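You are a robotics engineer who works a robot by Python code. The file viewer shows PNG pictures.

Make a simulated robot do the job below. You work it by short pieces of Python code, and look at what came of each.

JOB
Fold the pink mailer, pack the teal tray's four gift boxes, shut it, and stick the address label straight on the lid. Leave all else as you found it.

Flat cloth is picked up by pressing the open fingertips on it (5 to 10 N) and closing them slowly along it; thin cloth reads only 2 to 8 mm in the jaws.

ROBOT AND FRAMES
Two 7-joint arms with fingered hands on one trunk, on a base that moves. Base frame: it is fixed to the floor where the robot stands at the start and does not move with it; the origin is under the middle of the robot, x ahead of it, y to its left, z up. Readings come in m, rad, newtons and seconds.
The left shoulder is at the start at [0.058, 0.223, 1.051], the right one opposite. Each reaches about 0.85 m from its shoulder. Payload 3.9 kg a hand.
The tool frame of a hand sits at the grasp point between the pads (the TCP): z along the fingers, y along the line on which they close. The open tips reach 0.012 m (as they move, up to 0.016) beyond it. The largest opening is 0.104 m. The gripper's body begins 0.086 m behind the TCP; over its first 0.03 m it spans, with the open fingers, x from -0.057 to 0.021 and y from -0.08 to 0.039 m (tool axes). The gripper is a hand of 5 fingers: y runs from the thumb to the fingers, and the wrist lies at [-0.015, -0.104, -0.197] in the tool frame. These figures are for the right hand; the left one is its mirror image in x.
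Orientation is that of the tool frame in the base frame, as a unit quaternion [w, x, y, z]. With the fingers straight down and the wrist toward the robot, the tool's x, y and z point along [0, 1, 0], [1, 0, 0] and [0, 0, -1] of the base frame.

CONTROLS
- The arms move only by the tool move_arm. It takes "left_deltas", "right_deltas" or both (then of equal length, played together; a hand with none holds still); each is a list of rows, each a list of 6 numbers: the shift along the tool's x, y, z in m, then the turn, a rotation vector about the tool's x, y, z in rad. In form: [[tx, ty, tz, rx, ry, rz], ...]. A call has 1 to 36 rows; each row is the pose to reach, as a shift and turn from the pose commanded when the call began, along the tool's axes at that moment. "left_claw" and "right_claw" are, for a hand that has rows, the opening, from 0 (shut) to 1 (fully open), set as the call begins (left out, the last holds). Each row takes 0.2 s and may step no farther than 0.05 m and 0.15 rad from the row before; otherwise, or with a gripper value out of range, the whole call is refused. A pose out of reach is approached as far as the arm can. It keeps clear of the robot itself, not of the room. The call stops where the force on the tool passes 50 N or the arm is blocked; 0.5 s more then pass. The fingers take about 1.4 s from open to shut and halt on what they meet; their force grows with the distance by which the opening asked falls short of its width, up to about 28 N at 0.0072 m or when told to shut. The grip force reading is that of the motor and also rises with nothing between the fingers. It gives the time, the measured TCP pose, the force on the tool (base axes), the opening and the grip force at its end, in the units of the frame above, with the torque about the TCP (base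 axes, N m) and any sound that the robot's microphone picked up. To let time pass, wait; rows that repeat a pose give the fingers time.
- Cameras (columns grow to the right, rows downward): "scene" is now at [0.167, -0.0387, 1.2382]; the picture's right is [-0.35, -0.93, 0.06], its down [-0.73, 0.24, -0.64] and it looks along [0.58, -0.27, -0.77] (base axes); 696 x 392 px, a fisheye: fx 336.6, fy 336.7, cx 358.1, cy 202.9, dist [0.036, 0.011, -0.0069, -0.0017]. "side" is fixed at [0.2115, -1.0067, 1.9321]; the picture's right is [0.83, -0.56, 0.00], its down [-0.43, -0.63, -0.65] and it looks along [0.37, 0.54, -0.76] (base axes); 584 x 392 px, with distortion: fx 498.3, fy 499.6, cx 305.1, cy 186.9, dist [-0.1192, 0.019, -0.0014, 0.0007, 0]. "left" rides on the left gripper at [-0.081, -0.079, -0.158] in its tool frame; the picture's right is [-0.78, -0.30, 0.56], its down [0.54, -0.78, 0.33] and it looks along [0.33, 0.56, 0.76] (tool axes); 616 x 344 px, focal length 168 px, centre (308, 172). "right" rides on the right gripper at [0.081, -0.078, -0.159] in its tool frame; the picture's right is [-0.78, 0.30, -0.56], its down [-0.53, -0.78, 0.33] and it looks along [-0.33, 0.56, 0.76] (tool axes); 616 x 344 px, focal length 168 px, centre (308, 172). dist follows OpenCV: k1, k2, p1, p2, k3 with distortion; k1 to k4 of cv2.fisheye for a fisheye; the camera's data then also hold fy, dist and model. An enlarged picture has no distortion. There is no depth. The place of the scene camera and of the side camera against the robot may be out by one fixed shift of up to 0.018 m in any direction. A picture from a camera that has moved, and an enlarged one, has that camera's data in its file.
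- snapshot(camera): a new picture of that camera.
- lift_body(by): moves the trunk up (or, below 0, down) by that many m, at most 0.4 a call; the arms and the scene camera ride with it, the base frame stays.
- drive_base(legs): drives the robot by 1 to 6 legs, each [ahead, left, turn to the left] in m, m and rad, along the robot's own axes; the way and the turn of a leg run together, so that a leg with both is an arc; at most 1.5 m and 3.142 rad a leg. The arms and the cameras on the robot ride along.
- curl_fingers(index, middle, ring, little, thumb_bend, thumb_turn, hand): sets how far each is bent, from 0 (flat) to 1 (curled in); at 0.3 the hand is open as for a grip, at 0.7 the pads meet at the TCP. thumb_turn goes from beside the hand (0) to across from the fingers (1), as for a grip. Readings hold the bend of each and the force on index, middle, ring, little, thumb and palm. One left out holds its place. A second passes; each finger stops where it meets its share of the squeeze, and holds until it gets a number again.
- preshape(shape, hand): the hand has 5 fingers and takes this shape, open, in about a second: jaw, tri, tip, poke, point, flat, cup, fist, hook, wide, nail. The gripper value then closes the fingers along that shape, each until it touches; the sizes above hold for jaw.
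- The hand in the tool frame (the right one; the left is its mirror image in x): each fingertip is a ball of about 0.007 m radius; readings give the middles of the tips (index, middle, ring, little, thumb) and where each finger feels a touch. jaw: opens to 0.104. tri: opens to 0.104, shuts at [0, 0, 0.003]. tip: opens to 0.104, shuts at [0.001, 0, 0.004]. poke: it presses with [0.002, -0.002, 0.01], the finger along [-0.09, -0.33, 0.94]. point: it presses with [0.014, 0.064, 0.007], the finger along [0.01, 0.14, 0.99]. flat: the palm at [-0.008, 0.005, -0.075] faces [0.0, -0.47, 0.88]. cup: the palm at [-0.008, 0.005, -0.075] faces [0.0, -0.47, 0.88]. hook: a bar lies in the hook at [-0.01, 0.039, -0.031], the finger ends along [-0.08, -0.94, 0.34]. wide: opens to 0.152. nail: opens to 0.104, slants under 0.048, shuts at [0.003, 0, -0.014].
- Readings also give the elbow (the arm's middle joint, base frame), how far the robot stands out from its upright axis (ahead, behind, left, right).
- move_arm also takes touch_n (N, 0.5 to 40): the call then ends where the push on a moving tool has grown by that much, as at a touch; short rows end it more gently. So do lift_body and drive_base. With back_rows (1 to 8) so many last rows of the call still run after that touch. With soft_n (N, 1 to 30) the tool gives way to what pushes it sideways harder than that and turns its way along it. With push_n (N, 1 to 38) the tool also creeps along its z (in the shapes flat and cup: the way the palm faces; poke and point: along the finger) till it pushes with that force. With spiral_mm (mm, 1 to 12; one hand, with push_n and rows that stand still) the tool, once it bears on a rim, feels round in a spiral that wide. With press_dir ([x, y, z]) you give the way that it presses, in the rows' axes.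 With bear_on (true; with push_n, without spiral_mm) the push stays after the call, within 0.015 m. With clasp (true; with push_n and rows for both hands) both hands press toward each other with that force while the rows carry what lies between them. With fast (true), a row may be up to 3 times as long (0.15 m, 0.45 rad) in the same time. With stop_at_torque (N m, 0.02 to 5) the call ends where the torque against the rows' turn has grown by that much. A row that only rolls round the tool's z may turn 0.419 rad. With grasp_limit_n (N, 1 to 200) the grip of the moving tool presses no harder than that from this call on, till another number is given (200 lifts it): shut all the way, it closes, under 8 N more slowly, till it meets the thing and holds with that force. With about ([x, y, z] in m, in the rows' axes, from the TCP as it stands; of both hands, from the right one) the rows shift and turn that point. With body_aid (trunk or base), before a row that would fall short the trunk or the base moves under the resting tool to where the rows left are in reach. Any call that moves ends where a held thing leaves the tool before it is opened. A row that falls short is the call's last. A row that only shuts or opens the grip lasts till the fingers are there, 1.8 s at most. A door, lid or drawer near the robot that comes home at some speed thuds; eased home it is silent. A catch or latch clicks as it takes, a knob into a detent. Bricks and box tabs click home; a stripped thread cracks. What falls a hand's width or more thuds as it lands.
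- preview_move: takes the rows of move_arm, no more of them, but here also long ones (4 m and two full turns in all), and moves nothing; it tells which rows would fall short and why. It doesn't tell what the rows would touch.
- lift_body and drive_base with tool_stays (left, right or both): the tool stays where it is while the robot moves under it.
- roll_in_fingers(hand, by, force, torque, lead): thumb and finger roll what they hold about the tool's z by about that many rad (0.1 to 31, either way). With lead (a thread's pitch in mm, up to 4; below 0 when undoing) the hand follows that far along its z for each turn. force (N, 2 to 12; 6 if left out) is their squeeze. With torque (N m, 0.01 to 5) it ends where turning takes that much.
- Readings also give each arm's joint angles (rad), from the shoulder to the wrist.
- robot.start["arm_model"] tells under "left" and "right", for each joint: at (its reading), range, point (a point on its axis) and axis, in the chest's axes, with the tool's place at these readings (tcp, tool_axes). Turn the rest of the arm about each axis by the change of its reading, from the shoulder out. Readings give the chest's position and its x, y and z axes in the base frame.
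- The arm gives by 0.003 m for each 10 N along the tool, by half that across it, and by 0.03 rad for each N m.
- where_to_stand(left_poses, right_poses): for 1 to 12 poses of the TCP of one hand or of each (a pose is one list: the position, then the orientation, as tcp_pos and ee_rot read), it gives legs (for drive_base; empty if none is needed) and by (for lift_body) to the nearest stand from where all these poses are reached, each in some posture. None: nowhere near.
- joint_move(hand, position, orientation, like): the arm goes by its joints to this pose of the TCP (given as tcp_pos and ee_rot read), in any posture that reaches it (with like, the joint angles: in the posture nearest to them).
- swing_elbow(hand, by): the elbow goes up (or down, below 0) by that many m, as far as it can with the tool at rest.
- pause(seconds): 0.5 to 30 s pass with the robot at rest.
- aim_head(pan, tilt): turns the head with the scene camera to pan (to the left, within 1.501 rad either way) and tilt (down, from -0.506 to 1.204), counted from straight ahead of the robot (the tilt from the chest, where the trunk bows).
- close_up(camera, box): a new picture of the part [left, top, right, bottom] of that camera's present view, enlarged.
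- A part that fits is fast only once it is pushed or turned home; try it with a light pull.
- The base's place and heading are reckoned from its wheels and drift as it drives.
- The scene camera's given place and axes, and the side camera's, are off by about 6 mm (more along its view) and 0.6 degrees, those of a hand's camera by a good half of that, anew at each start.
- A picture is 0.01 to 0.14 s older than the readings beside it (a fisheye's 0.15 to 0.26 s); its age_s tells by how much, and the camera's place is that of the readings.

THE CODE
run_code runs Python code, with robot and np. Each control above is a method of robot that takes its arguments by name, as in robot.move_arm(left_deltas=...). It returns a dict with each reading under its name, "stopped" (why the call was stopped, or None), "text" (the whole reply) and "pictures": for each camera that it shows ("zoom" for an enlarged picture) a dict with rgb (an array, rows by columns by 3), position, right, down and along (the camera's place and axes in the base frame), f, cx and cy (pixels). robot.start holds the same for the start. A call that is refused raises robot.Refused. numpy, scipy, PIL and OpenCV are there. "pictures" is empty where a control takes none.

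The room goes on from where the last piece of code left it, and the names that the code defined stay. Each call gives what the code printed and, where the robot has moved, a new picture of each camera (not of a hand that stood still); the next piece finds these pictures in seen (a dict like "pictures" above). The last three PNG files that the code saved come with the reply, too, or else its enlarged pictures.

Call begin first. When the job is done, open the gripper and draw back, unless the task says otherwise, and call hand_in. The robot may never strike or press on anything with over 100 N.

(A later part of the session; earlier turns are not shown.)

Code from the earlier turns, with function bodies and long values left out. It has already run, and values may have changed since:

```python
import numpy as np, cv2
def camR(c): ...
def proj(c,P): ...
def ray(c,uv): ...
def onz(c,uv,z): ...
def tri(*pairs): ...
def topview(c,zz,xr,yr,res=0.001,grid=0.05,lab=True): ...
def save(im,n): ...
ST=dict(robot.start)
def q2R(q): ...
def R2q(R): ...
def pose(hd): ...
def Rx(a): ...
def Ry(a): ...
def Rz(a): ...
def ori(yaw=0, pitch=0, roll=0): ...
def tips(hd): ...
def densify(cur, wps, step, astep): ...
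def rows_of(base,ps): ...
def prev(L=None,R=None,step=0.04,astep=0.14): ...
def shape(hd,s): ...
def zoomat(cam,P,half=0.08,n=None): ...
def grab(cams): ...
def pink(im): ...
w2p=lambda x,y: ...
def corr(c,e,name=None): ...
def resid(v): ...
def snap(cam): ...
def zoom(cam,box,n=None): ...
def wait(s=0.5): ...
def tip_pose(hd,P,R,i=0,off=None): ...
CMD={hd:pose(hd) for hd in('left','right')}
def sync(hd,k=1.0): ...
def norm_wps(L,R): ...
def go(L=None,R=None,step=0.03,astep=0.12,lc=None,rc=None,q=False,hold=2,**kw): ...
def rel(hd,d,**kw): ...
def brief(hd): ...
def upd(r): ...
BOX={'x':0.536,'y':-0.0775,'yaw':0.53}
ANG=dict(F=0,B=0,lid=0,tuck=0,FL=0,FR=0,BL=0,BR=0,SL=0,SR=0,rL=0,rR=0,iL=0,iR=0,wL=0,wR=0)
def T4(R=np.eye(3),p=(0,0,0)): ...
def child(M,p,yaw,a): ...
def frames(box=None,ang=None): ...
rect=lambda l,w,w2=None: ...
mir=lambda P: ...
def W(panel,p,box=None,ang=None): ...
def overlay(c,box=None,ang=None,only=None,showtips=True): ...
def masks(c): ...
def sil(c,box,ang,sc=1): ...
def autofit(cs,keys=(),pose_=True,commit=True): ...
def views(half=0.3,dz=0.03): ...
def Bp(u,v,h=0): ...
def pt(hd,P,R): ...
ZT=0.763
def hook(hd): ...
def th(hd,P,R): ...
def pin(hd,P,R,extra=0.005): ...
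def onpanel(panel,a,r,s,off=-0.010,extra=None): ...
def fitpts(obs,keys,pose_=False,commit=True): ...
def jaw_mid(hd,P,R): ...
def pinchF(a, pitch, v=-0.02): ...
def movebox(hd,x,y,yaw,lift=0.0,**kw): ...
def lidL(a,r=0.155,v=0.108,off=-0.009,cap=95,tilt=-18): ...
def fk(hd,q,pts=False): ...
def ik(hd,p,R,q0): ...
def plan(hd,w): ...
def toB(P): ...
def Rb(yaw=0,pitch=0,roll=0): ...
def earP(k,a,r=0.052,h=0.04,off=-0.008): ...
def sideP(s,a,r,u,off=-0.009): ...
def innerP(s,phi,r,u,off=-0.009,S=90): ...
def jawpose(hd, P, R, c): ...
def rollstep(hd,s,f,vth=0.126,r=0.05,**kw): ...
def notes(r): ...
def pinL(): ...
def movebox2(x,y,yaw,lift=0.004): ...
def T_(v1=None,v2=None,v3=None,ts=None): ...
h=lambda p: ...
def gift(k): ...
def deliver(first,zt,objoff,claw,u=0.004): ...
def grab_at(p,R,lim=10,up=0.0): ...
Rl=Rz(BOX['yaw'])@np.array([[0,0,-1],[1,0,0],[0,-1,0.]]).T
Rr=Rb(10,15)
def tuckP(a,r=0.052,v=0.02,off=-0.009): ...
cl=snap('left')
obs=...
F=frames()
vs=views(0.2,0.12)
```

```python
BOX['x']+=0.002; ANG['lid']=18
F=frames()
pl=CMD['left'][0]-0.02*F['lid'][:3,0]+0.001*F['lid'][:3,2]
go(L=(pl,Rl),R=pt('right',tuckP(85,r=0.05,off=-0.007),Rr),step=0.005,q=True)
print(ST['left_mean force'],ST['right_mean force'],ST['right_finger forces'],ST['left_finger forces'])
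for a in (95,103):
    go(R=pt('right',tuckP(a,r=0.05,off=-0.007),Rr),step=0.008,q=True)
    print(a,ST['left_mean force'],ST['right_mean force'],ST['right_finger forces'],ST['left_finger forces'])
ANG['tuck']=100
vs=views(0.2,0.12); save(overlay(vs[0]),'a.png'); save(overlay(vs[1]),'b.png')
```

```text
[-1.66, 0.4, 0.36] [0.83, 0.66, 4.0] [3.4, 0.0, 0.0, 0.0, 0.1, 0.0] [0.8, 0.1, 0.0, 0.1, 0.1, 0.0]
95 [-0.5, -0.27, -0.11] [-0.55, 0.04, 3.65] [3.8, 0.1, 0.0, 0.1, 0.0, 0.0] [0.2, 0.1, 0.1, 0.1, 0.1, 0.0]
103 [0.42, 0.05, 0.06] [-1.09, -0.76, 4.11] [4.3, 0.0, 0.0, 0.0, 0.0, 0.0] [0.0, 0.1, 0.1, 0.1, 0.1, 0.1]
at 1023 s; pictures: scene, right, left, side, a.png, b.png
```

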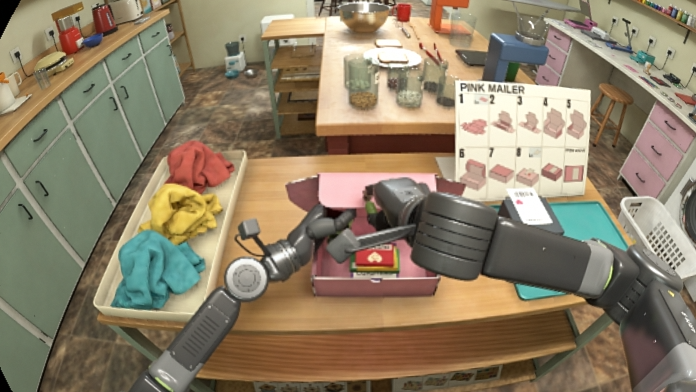

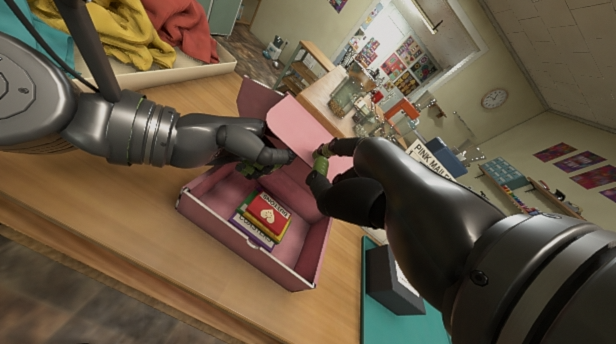

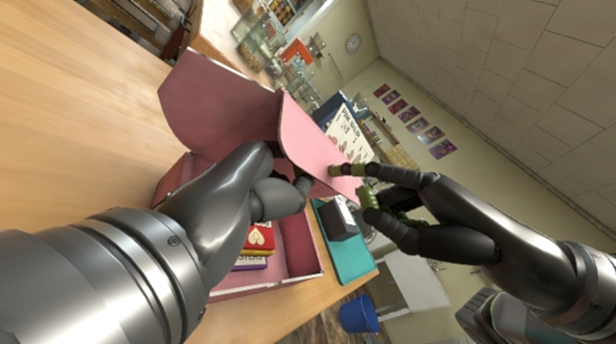

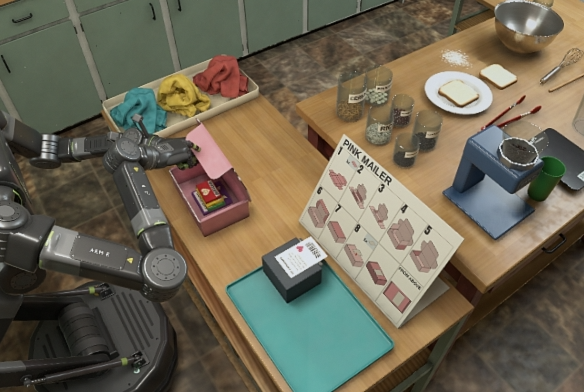

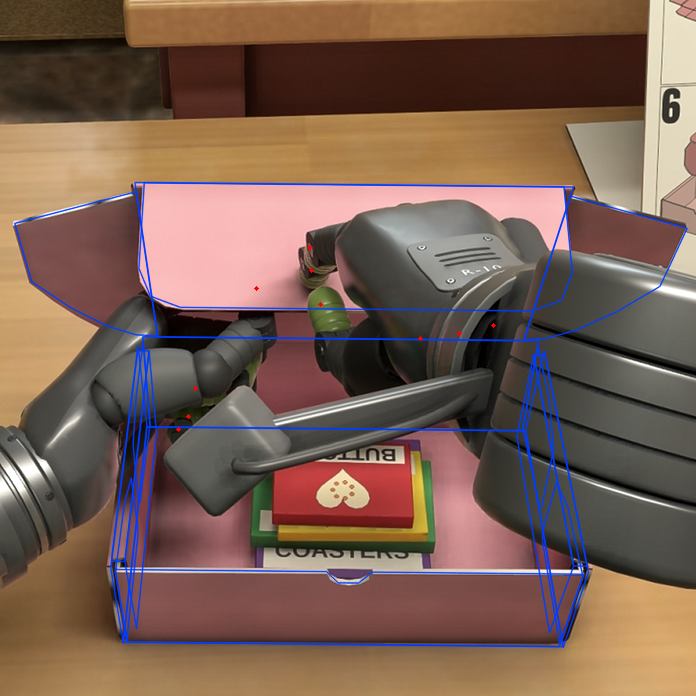

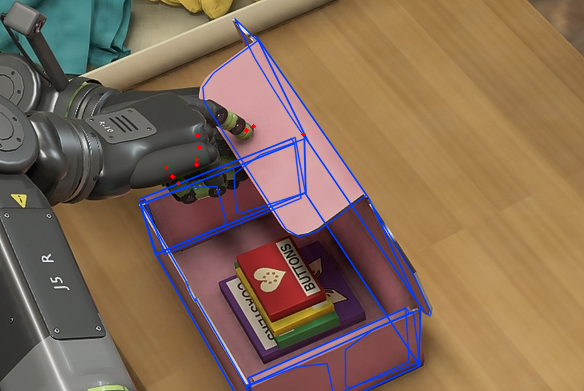

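```python
go(R=[pt('right',tuckP(a,r=0.05,off=-0.009),Rr) for a in (90,75,60,48)],step=0.01,q=True)
print(ST['left_mean force'],ST['right_mean force'])
rel('right',[-0.005,0,0.05],q=True)
pl=CMD['left'][0]
go(L=[(pl+[-0.04,0,0.0],Rl),(pl+[-0.075,0.16,0.0],Rl),([0.42,0.22,1.0],ori(-50))],R=[([0.43,-0.22,1.07],ori(0)),([0.42,-0.38,1.01],ori(0))],q=True)
ANG['tuck']=72; ANG['lid']=8
vs=views(0.2,0.12)
autofit(vs,['B','lid','tuck','wL','wR'])
save(overlay(vs[0]),'a.png'); save(overlay(vs[1]),'b.png')
```

```text
[-0.1, -0.09, 0.01] [0.22, 0.14, 0.38]
Traceback (most recent call last):
  File "code101", line 6, in <module>
    go(L=[(pl+[-0.04,0,0.0],Rl),(pl+[-0.075,0.16,0.0],Rl),([0.42,0.22,1.0],ori(-50))],R=[([0.43,-0.22,1.07],ori(0)),([0.42,-0.38,1.01],ori(0))],q=True)
    ~~^^^^^^^^^^^^^^^^^^^^^^^^^^^^^^^^^^^^^^^^^^^^^^^^^^^^^^^^^^^^^^^^^^^^^^^^^^^^^^^^^^^^^^^^^^^^^^^^^^^^^^^^^^^^^^^^^^^^^^^^^^^^^^^^^^^^^^^^^^^^^^^^^
  File "code15", line 19, in go
    w=norm_wps(L,R); d=densify({hd:CMD[hd] for hd in w},w,step,astep)
                       ~~~~~~~^^^^^^^^^^^^^^^^^^^^^^^^^^^^^^^^^^^^^^^
  File "code7", line 31, in densify
    p0,R0=prev[hd];p1,R1=wps[hd][i]
                         ~~~~~~~^^^
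IndexError: list index out of range
at 1026 s; pictures: scene, right, side
```

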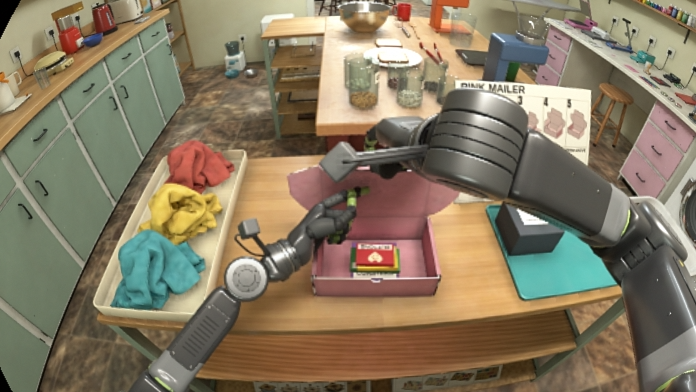

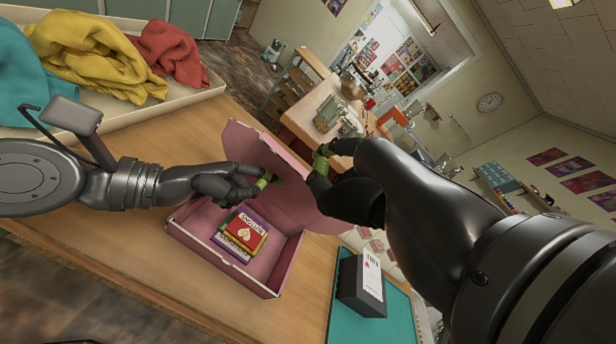

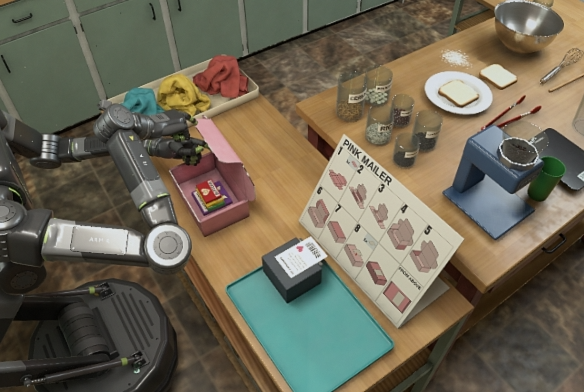

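```python
pl=CMD['left'][0]
go(L=[(pl+[-0.04,0,0.0],Rl),(pl+[-0.075,0.16,0.0],Rl),([0.42,0.22,1.0],ori(-50))],R=[(CMD['right'][0]+[-0.02,-0.03,0.01],Rr),([0.43,-0.24,1.07],ori(0)),([0.42,-0.38,1.01],ori(0))],q=True)
ANG['tuck']=72; ANG['lid']=8
vs=views(0.2,0.12)
autofit(vs,['B','lid','tuck','wL','wR'])
save(overlay(vs[0]),'a.png'); save(overlay(vs[1]),'b.png')
```

```text
{'x': 0.5131, 'y': -0.0722, 'yaw': -2.7016} {'B': 83.8, 'lid': 7.0, 'tuck': 62.9, 'wL': 3.9, 'wR': 3.4}
at 1032 s; pictures: scene, right, left, side, a.png, b.png
```

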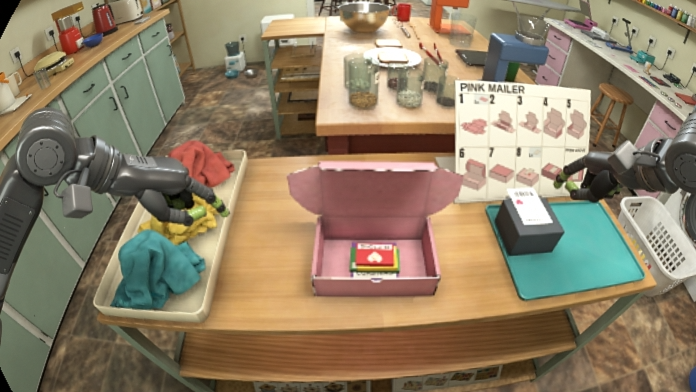

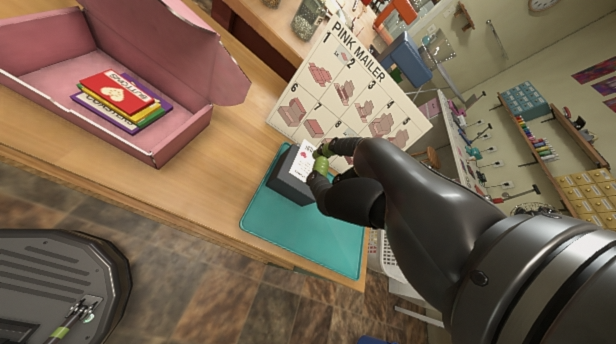

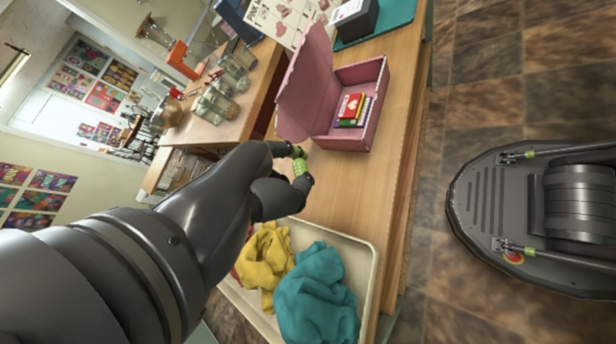

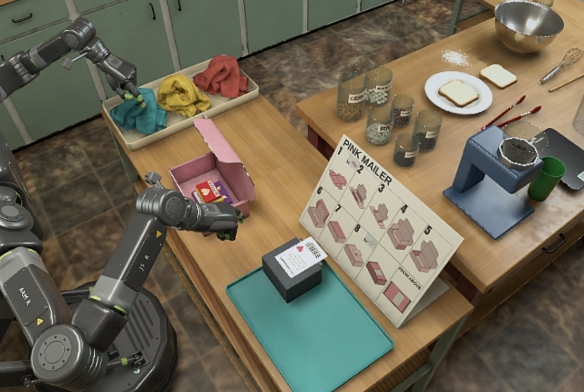

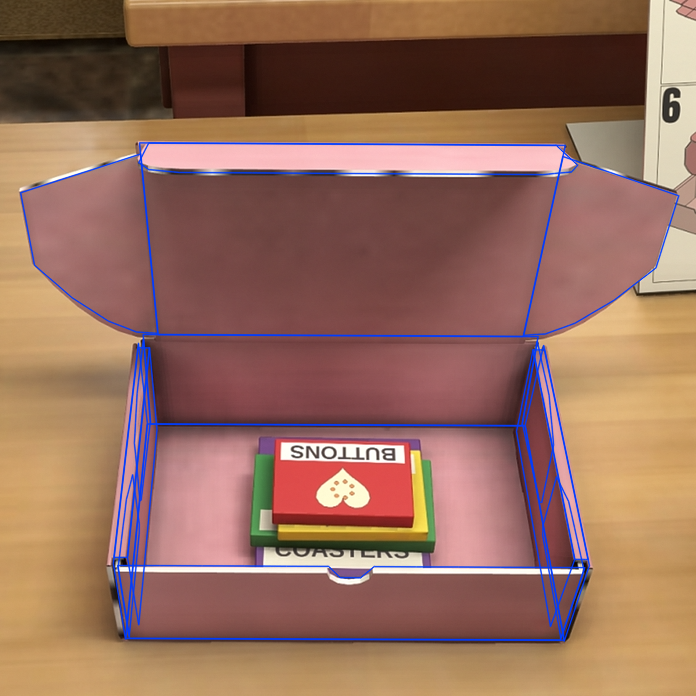

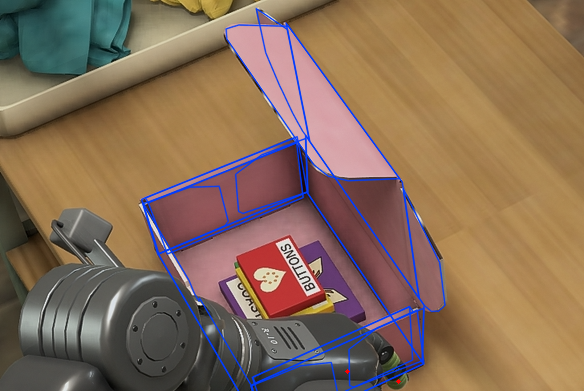

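```python
Pred=onz(vs[0],(343,483),ZT+0.044); print(Pred,toB(Pred))
Pred=np.array(Pred).reshape(3)
def wingP(s,wa,r=0.043,hh=0.123,shift=True):
    sg=1 if s=='L' else -1
    hinge=toB(W('lid',(0.052,sg*0.1045,0))).reshape(3)
    sh=(0.006+0.018*np.cos(np.radians(wa)))*min(1,max(0,wa)/30) if shift else 0
    if wa>80: sh*=max(0,(105-wa)/25)
    a=np.radians(wa); d=np.array([-np.sin(a),sg*np.cos(a)]); n=np.array([np.cos(a),sg*np.sin(a)])
    q=hinge[:2]+[-sh,0]+r*d+0.008*n
    return Bp(q[0],q[1],hh)
Rw=Rb(78,22)
wr=[pt('right',wingP('R',0)+[-0.03,-0.09,0.1],Rw),pt('right',wingP('R',0)+[0.014,-0.05,0.04],Rw),pt('right',wingP('R',0)+[0.014,0,0],Rw)]+[pt('right',wingP('R',a),Rw) for a in (0,30,60,90,108)]
plan('right',wr); prev(R=wr)
Rp=Rb(-55,33)
wl=[(Pred+[-0.06,0.1,0.13],Rp),(Pred+[-0.01,0.01,0.05],Rp),(Pred+[-0.003,0,0.012],Rp)]
plan('left',wl); prev(L=wl)
```

```text
[ 0.5089 -0.0717  0.807 ] [[-0.0042  0.0003  0.044 ]]
[ 1.2   0.8  -0.63  0.73  1.94 -1.66 -1.44] err 0.000 0.00 elbow [ 0.25 -0.45  1.07] wrist [ 0.532 -0.543  1.106]
[ 1.31  0.56 -0.7   0.31  1.86 -1.62 -1.68] err 0.000 0.00 elbow [ 0.3  -0.39  1.08] wrist [ 0.576 -0.503  1.046]
[ 1.14  0.57 -0.68  0.56  1.88 -1.47 -1.57] err 0.000 0.00 elbow [ 0.28 -0.39  1.03] wrist [ 0.576 -0.453  1.006]
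[ 1.06  0.63 -0.66  0.72  1.9  -1.44 -1.51] err 0.000 0.00 elbow [ 0.26 -0.4   1.02] wrist [ 0.562 -0.453  1.006]
[ 0.89  0.77 -0.62  1.06  1.95 -1.36 -1.38] err 0.000 0.00 elbow [ 0.22 -0.44  1.  ] wrist [ 0.518 -0.449  1.006]
[ 0.84  0.8  -0.62  1.17  1.95 -1.31 -1.33] err 0.000 0.00 elbow [ 0.2  -0.45  1.  ] wrist [ 0.507 -0.436  1.006]
[ 0.84  0.77 -0.63  1.2   1.93 -1.28 -1.29] err 0.000 0.00 elbow [ 0.21 -0.44  0.99] wrist [ 0.509 -0.416  1.006]
[ 0.85  0.75 -0.64  1.21  1.92 -1.26 -1.27] err 0.000 0.00 elbow [ 0.21 -0.44  0.99] wrist [ 0.513 -0.402  1.006]
every row is in reach
right fingertips at the last pose, as now bent (base frame): [[0.546, -0.175, 0.885], [0.547, -0.263, 0.912], [0.56, -0.272, 0.916], [0.571, -0.277, 0.92], [0.532, -0.211, 0.899]]
[ 0.58  0.64 -0.64  2.09  1.04 -0.8  -0.13] err 0.000 0.00 elbow [0.17 0.41 0.93] wrist [0.357 0.201 1.046]
[ 0.61  0.35 -0.8   1.72  0.9  -0.65 -0.26] err 0.000 0.00 elbow [0.2  0.32 0.9 ] wrist [0.407 0.111 0.966]
[ 0.6   0.32 -0.85  1.61  0.95 -0.56 -0.35] err 0.000 0.00 elbow [0.2  0.31 0.89] wrist [0.414 0.101 0.928]
every row is in reach
left fingertips at the last pose, as now bent (base frame): [[0.521, -0.123, 0.853], [0.494, -0.035, 0.863], [0.504, -0.022, 0.866], [0.513, -0.014, 0.87], [0.497, -0.09, 0.859]]
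at 1032 s; pictures: scene, side
```

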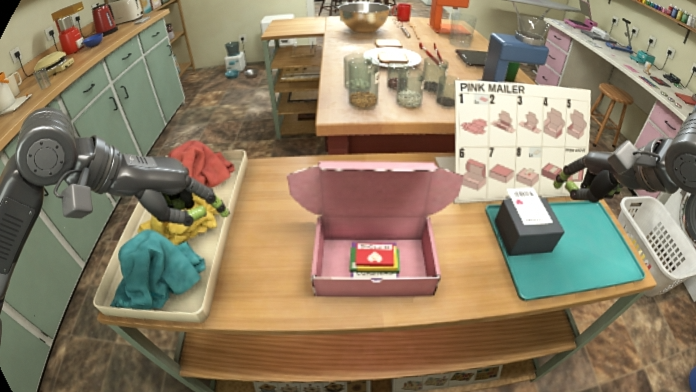

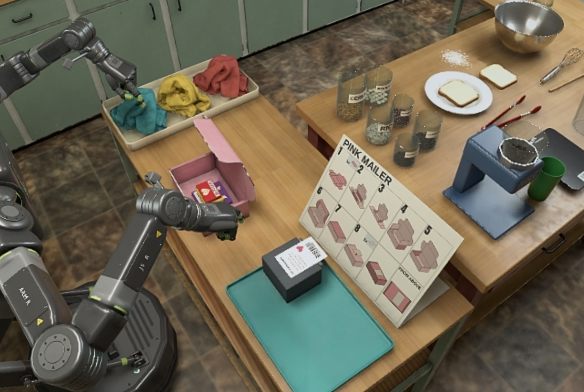

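```python
shape('left','jaw')
go(L=wl[0],R=wr[0],lc=0.0,q=True)
go(L=wl[1],R=wr[1],q=True)
pin('left',Pred+[-0.003,0,0],Rp,extra=0.003)
go(R=wr[2],step=0.012,touch_n=3)
print(ST['left_mean force'],ST['left_finger forces'])
vs=views(0.2,0.1); save(overlay(vs[0]),'a.png'); save(overlay(vs[1]),'b.png')
```

```text
STOPPED: stopped in row 8 (left hand): the force on the tool changed by as much as was asked; the commanded pose now lies on the row's line, as far along as the tool got
left p [ 0.5052 -0.0699  0.8177] err [-0.4  0.5  1.9] z [ 0.29 -0.47 -0.84] F [-0.77, 0.78, 5.1] w 0.0001 ff [0.1, 0.0, 0.1, 0.0, 0.0, 0.1]
right p [ 0.6061 -0.2853  0.8625] err [ 0.7 -0.7 -0.1] z [ 0.09  0.36 -0.93] F [-0.04, -0.13, -0.43] w 0.0961 ff [0.1, 0.1, 0.0, 0.0, 0.1, 0.0]
[-0.54, 0.35, 4.94] [0.1, 0.0, 0.1, 0.0, 0.1, 0.1]
at 1047 s; pictures: scene, right, left, side, a.png, b.png
```

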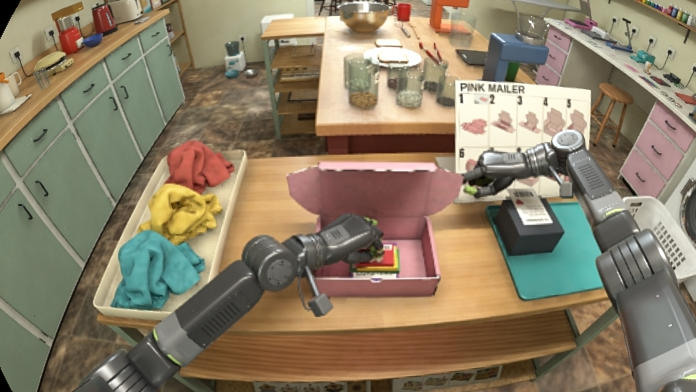

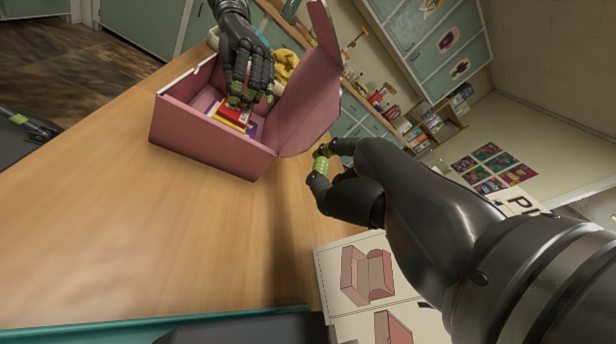

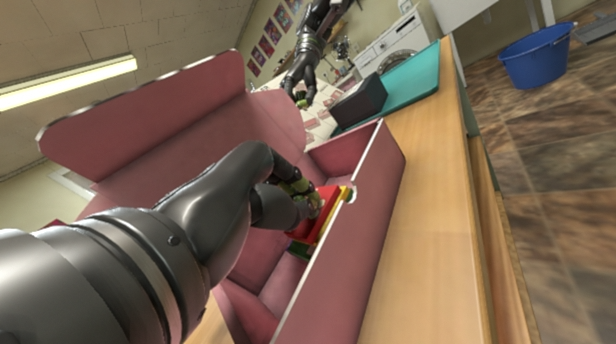

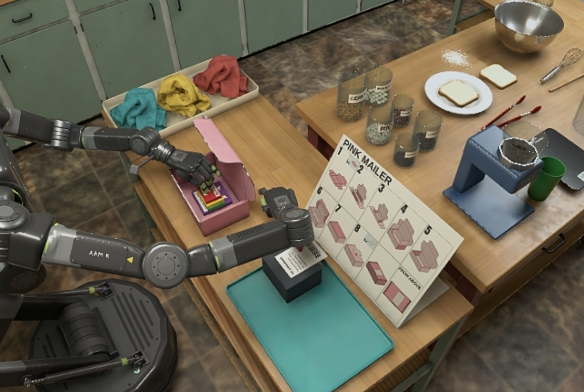

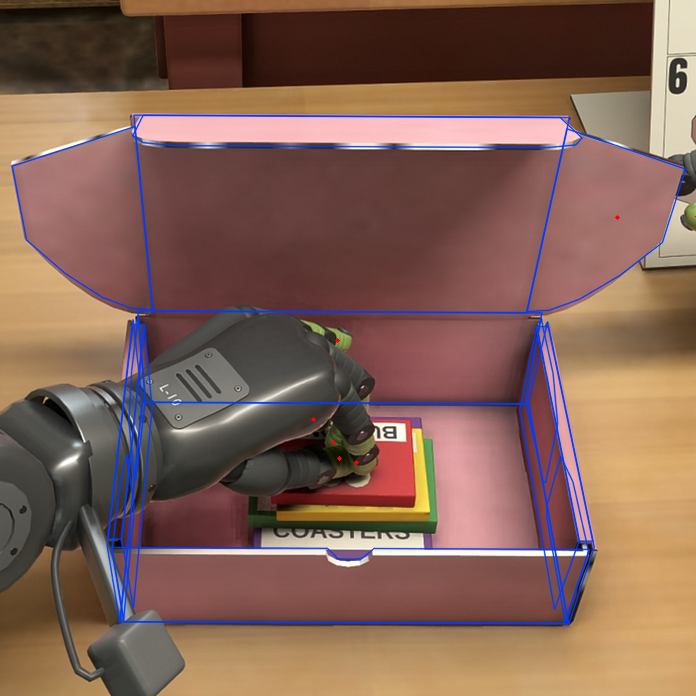

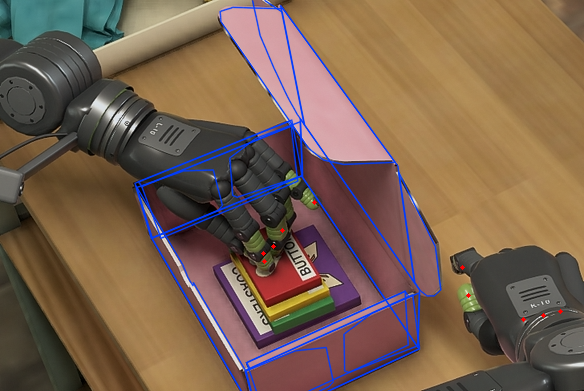

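```python
rel('left',[0,0,-0.003],step=0.002,hold=3,q=True); print(ST['left_mean force'])
for a in (0,20,40,60):
    go(R=pt('right',wingP('R',a),Rw),step=0.008,q=True)
    print(a,ST['left_mean force'],ST['right_mean force'],ST['right_finger forces'])
ANG['wR']=50
vs=views(0.2,0.1); save(overlay(vs[0]),'a.png'); save(overlay(vs[1]),'b.png')
```

```text
[-2.06, 1.99, 7.82]
0 [-1.79, 1.81, 8.04] [0.44, -0.02, 0.03] [0.5, 0.0, 0.0, 0.0, 0.1, 0.0]
20 [-1.56, 0.88, 6.99] [2.25, -0.15, -0.16] [1.8, 0.0, 0.0, 0.0, 0.0, 0.0]
40 [-1.59, 0.92, 6.9] [2.52, -3.16, 0.03] [3.4, 0.0, 0.1, 0.0, 0.0, 0.1]
60 [-1.4, 0.72, 6.94] [1.88, -3.63, -0.27] [4.2, 0.1, 0.0, 0.1, 0.0, 0.1]
at 1053 s; pictures: scene, right, side, a.png, b.png
```

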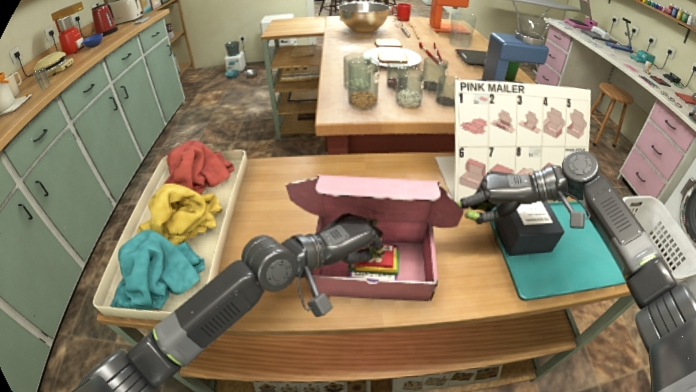

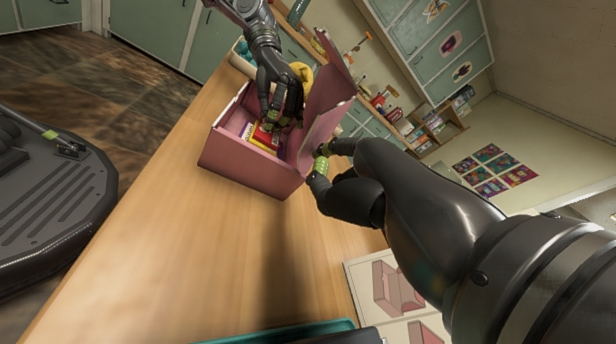

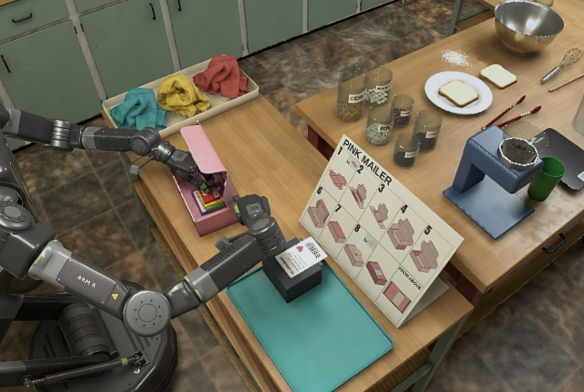

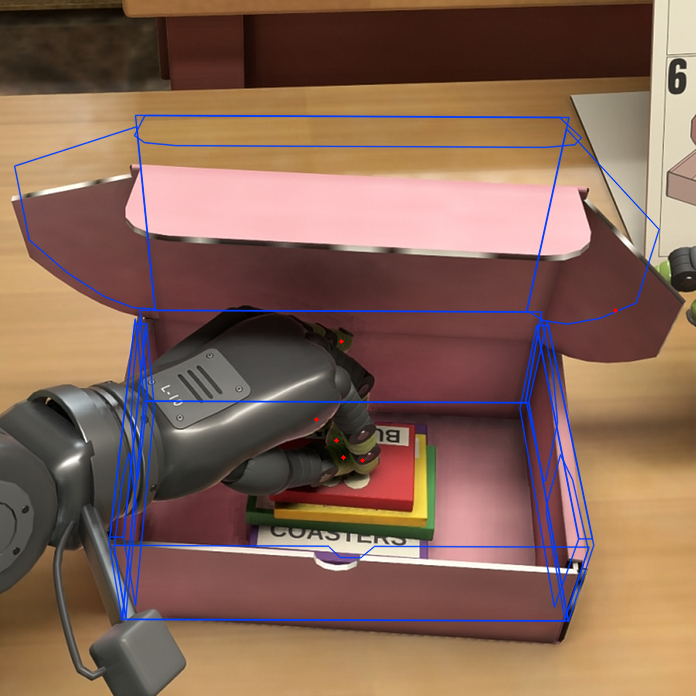

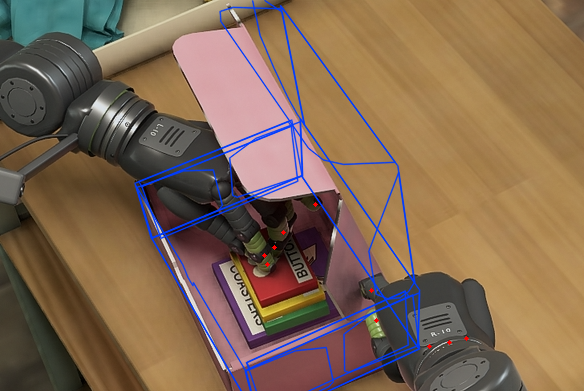

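```python
obs=[(vs[0],(583,569),'F',(0.07,0.115)),(vs[0],(560,641),'F',(0,0.115)),(vs[0],(336,551),'F',(0.07,0)),(vs[0],(131,165),'lid',(0.139,0.1045)),(vs[0],(588,189),'lid',(0.139,-0.1045)),
(vs[0],(13,200),'wL',(0.062,-0.11)),(vs[0],(31,256),'wL',(0.062,-0.059)),(vs[0],(684,301),'wR',(0.062,0.11)),(vs[0],(657,356),'wR',(0.062,0.059)),(vs[0],(556,259),'tuck',(0.0645,-0.08)),
(vs[1],(340,190),'lid',(0.139,-0.1045)),(vs[1],(136,181),'F',(0.07,-0.113)),(vs[1],(174,45),'tuck',(0.0645,0.08))]
ANG['lid']=25;ANG['wR']=30
fitpts(obs,['B','lid','tuck','wL','wR'],pose_=True)
save(overlay(vs[0]),'a.png'); save(overlay(vs[1]),'b.png')
F=frames()
print((np.linalg.inv(F['wR'])@np.r_[tips('right')[0],1]).round(4))
print([(np.linalg.inv(F['lid'])@np.r_[t,1])[:3].round(3) for t in tips('left')])
zoom('right',[220,80,400,220],'c.png')
```

```text
{'x': 0.5091, 'y': -0.0707, 'yaw': -6.6207} {'B': 91.6, 'lid': 10.7, 'tuck': 63.0, 'wL': 1.6, 'wR': 40.5} res [ 0.1 -0.7 -1.4  0.3  2.   1.8  1.8  0.7 -0.4 -0.8 -1.  -1.  -0.1  0.9  1.   1.2  0.5  0.2 -5.2 -4.  -0.8  4.1  1.2 -1.8 -0.2  6.7]
[ 0.031   0.0567 -0.0085  1.    ]
[array([-0.003, -0.011,  0.077]), array([-0.005,  0.003,  0.066]), array([-0.006,  0.014,  0.053]), array([0.019, 0.004, 0.019]), array([-0.003, -0.001,  0.076])]
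at 1053 s; pictures: a.png, b.png, c.png
```

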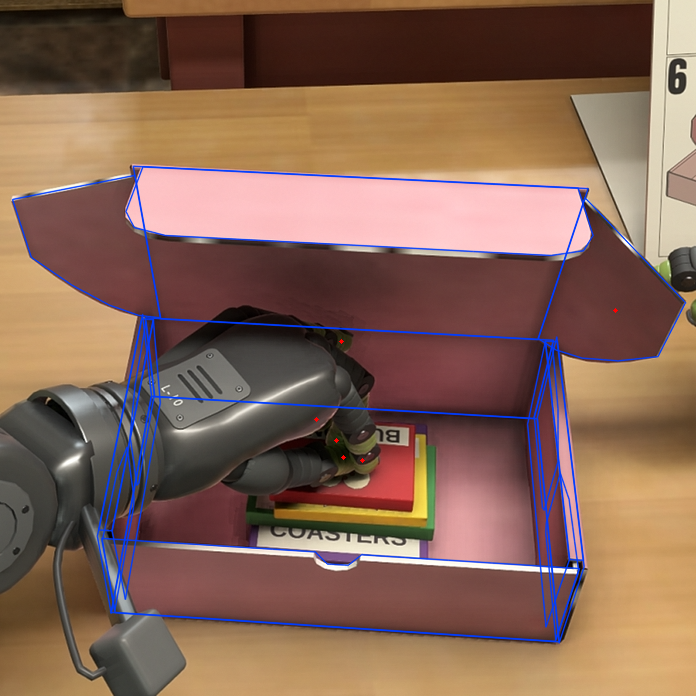

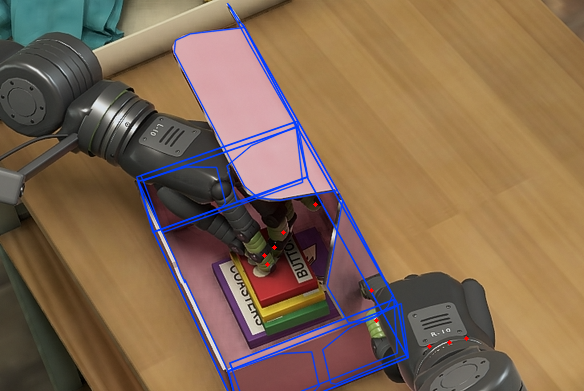

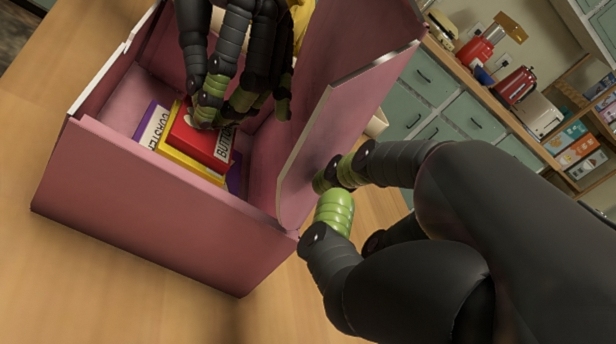

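```python
def wingQ(s,wa,r=0.048,al=0.06,off=-0.008,**a):
    a['w'+s]=wa
    return W('w'+s,(r,al if s=='R' else -al,off),ang=a)
rel('left',[0,0,-0.002],step=0.002,hold=3,q=True); print(ST['left_mean force'])
for a in (40,55,70):
    go(R=pt('right',wingQ('R',a),Rw),step=0.006,q=True)
    print(a,ST['left_mean force'],ST['right_mean force'],ST['right_finger forces'])
ANG['wR']=72
vs=views(0.2,0.1); autofit(vs,['B','lid','wR']); save(overlay(vs[0]),'a.png'); save(overlay(vs[1]),'b.png')
print((np.linalg.inv(frames()['wR'])@np.r_[tips('right')[0],1]).round(4))
```

```text
[-1.73, 1.73, 8.27]
40 [-1.03, 0.73, 8.08] [1.19, -0.82, 0.69] [1.5, 0.1, 0.0, 0.1, 0.0, 0.0]
55 [-1.18, 0.97, 8.12] [1.94, -1.37, 0.73] [2.1, 0.0, 0.0, 0.1, 0.0, 0.1]
70 [-0.54, 0.71, 7.77] [1.18, -1.49, 0.43] [1.7, 0.0, 0.0, 0.0, 0.0, 0.0]
{'x': 0.511, 'y': -0.0711, 'yaw': -6.2196} {'B': 90.8, 'lid': 10.3, 'wR': 75.4}
[ 0.0536  0.0606 -0.0116  1.    ]
at 1058 s; pictures: scene, right, side, a.png, b.png
```

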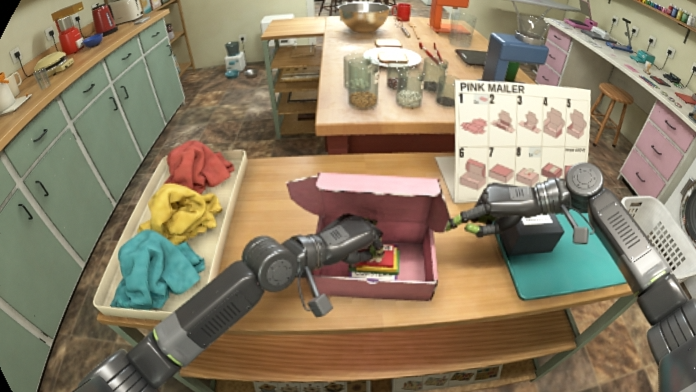

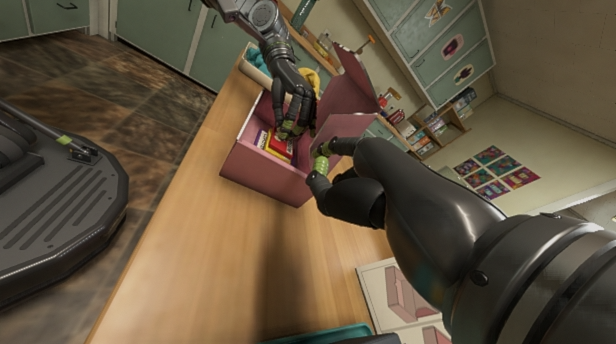

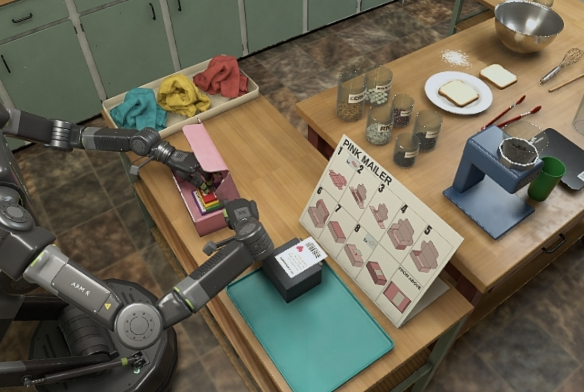

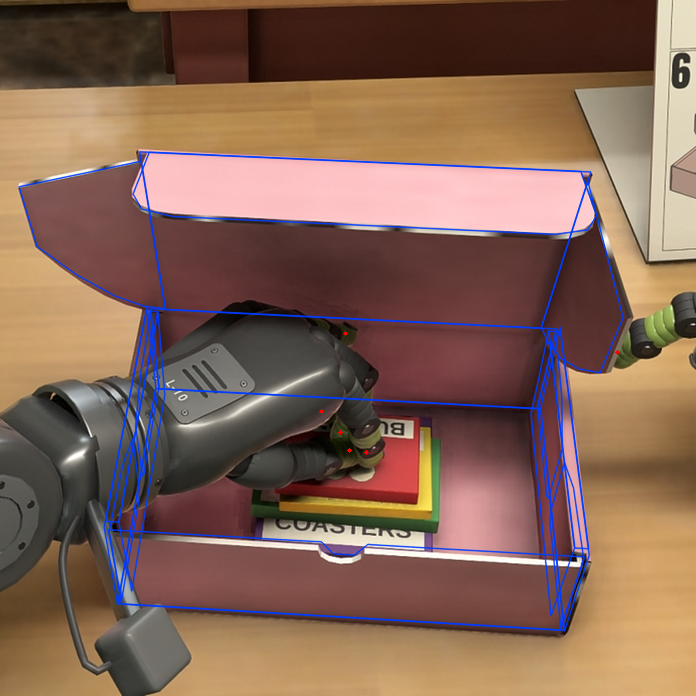

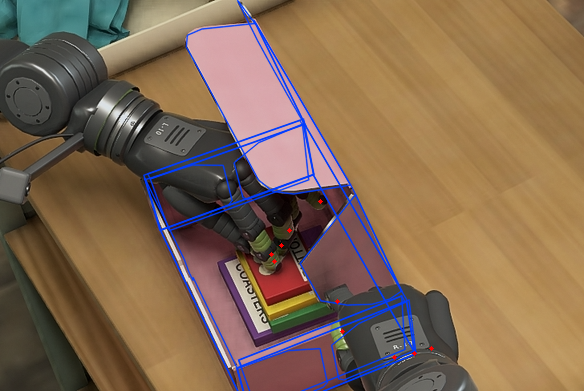

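```python
for a,b,l in ((88,89.5,9.5),(100,88,8.5),(111,86.5,8)):
    go(R=pt('right',wingQ('R',a,r=0.047,off=-0.009,B=b,lid=l),Rw),step=0.006,q=True)
    print(a,ST['left_mean force'],ST['right_mean force'],ST['right_finger forces'])
ANG['wR']=108;ANG['B']=87;ANG['lid']=8
vs=views(0.2,0.1); autofit(vs,['B','lid']); save(overlay(vs[0]),'a.png'); save(overlay(vs[1]),'b.png')
print((np.linalg.inv(frames()['wR'])@np.r_[tips('right')[0],1]).round(4))
```

```text
88 [-0.14, 0.8, 7.32] [-0.82, -1.47, 0.53] [1.8, 0.0, 0.1, 0.1, 0.0, 0.0]
100 [-0.61, 0.76, 7.05] [-1.09, -1.39, 0.47] [2.0, 0.0, 0.0, 0.0, 0.0, 0.0]
111 [-0.27, 0.22, 7.43] [-0.81, -2.08, -0.72] [1.9, 0.0, 0.0, 0.0, 0.0, 0.1]
{'x': 0.5102, 'y': -0.0713, 'yaw': -6.2352} {'B': 86.0, 'lid': 6.7}
[ 0.0495  0.06   -0.0088  1.    ]
at 1061 s; pictures: scene, right, side, a.png, b.png
```

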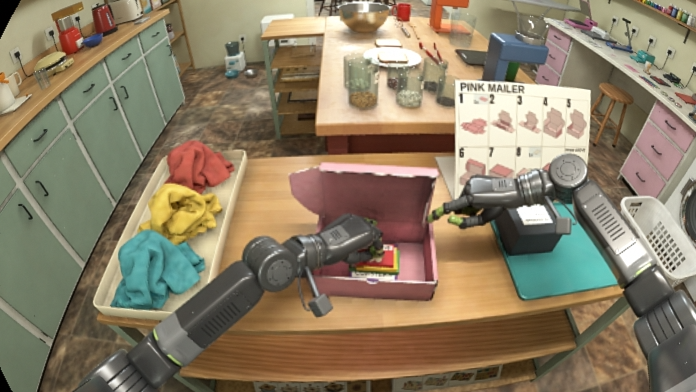

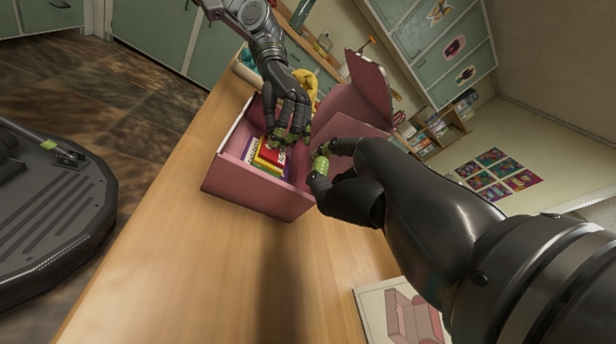

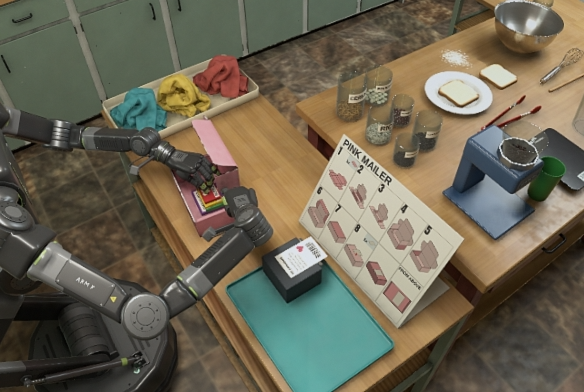

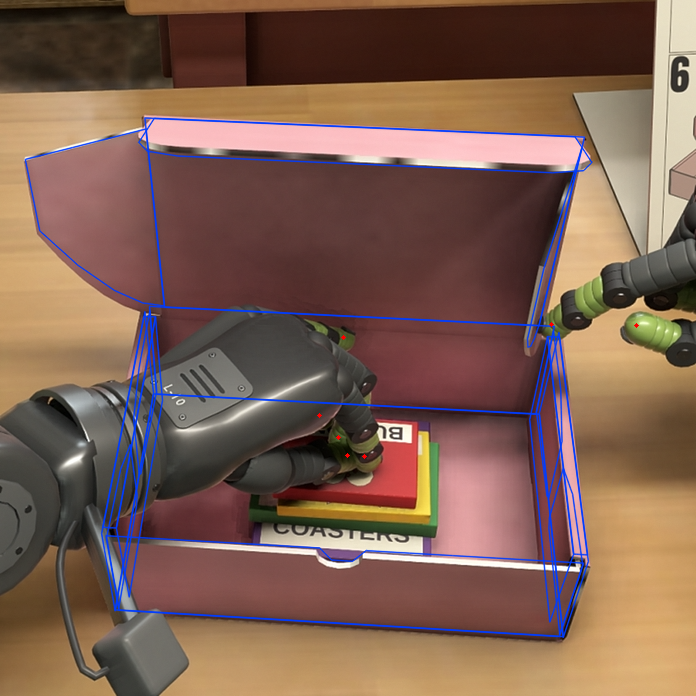

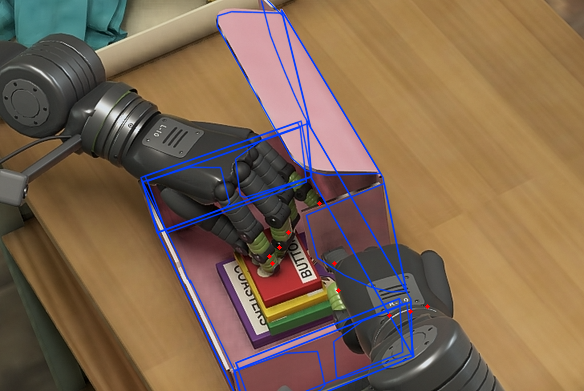

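```python
go(R=[pt('right',wingQ('R',a,r=0.047,off=-0.01,B=85,lid=7),Rw) for a in (95,75,55)],step=0.01,q=True)
print(ST['right_mean force'])
rel('left',[0,0,0.015],step=0.005,q=True)
go(L=[wl[1],wl[0]],R=[(CMD['right'][0]+[-0.02,-0.05,0.06],Rw),([0.46,-0.36,1.01],Rb(40,15))],q=True)
go(L=([0.42,0.2,1.0],Rb(-65,22)),q=True)
ANG['wR']=75
vs=views(0.2,0.1); autofit(vs,['B','lid','tuck','wL','wR']); save(overlay(vs[0]),'a.png'); save(overlay(vs[1]),'b.png')
```

```text
[-0.19, 0.04, -0.08]
{'x': 0.5107, 'y': -0.0708, 'yaw': -6.493} {'B': 86.8, 'lid': 7.1, 'tuck': 61.6, 'wL': 4.0, 'wR': 77.5}
at 1070 s; pictures: scene, right, left, side, a.png, b.png
```

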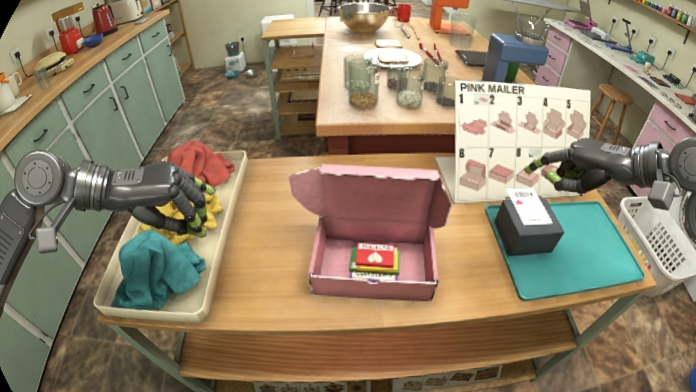

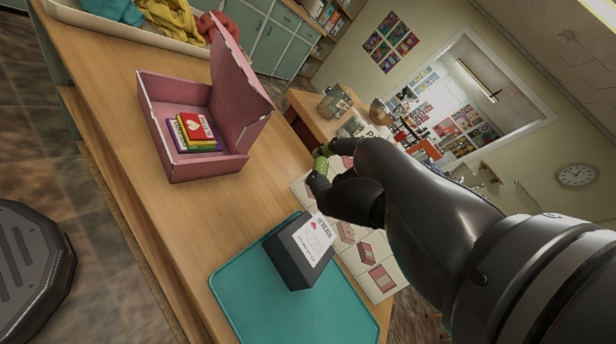

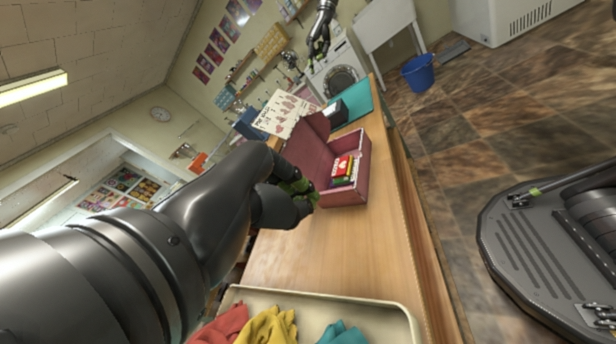

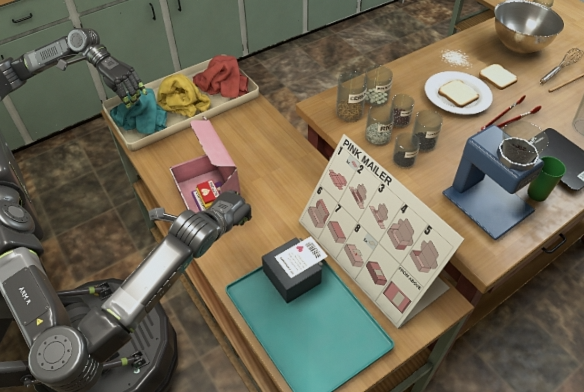

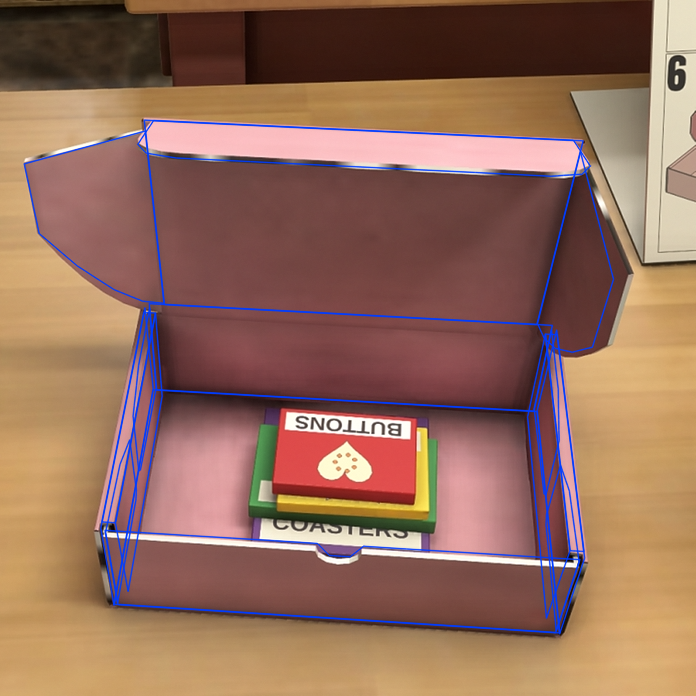

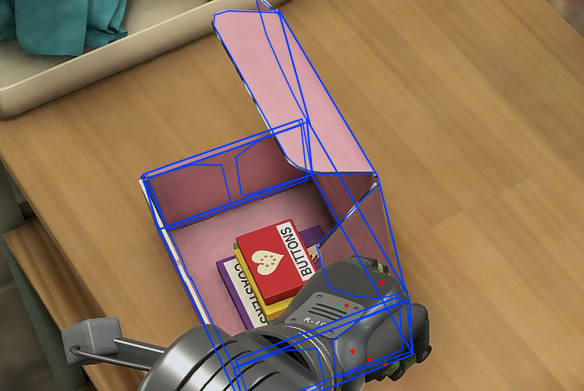

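```python
fitpts([(vs[0],(631,274),'wR',(0.062,0.11)),(vs[0],(611,346),'wR',(0.062,0.059))],['wR'])
Pred=np.array(onz(vs[0],(345,463),ZT+0.044)); print(Pred)
Rw=Rb(65,22); Rp=Rb(-55,33)
wl=[(Pred+[-0.06,0.1,0.13],Rp),(Pred+[-0.01,0.01,0.05],Rp)]
go(L=wl,R=[pt('right',wingQ('R',55)+[-0.02,-0.06,0.06],Rw),pt('right',wingQ('R',55),Rw)],q=True)
pin('left',Pred+[-0.003,0,0],Rp,extra=0.006)
for a,b,l in ((70,87,7),(90,87,7),(105,86.5,6.5),(118,85.5,6),(129,84.5,5)):
    go(R=pt('right',wingQ('R',a,r=0.048,off=-0.009,B=b,lid=l),Rw),step=0.006,q=True)
    print(a,ST['left_mean force'],ST['right_mean force'],ST['right_finger forces'])
ANG['wR']=126;ANG['B']=85;ANG['lid']=5
vs=views(0.2,0.1); autofit(vs,['B','lid']); save(overlay(vs[0]),'a.png'); save(overlay(vs[1]),'b.png')
print((np.linalg.inv(frames()['wR'])@np.r_[tips('right')[0],1]).round(4))
```

```text
{'x': 0.5107, 'y': -0.0708, 'yaw': -6.493} {'wR': 68.9} res [ 1.   1.3 -1.4 -2.6]
[ 0.5044 -0.0715  0.807 ]
STOPPED: stopped in row 9 (left hand): the force on the tool changed by as much as was asked; the commanded pose now lies on the row's line, as far along as the tool got
left p [ 0.5012 -0.0716  0.8168] err [-0.9 -0.4  6.2] z [ 0.27 -0.48 -0.83] F [-0.11, -0.8, 7.71] w 0.0001 ff [0.0, 0.0, 0.0, 0.0, 0.1, 0.0]
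70 [-0.32, -0.97, 8.02] [0.0, -0.15, -0.02] [0.0, 0.0, 0.0, 0.1, 0.0, 0.0]
90 [-1.19, -0.6, 7.12] [0.48, -1.16, -0.45] [1.0, 0.1, 0.0, 0.1, 0.0, 0.1]
105 [-1.1, -0.79, 7.59] [-0.09, -1.26, -0.6] [1.5, 0.0, 0.1, 0.1, 0.0, 0.0]
118 [-1.2, -0.29, 6.79] [-0.96, -2.51, -0.81] [1.9, 0.0, 0.1, 0.0, 0.1, 0.1]
129 [-0.01, -0.12, 6.69] [-1.09, -2.51, -0.36] [2.7, 0.0, 0.1, 0.0, 0.0, 0.0]
{'x': 0.5111, 'y': -0.0703, 'yaw': -6.0614} {'B': 86.2, 'lid': 5.6}
[ 0.0479  0.0617 -0.0077  1.    ]
at 1086 s; pictures: scene, right, left, side, a.png, b.png
```

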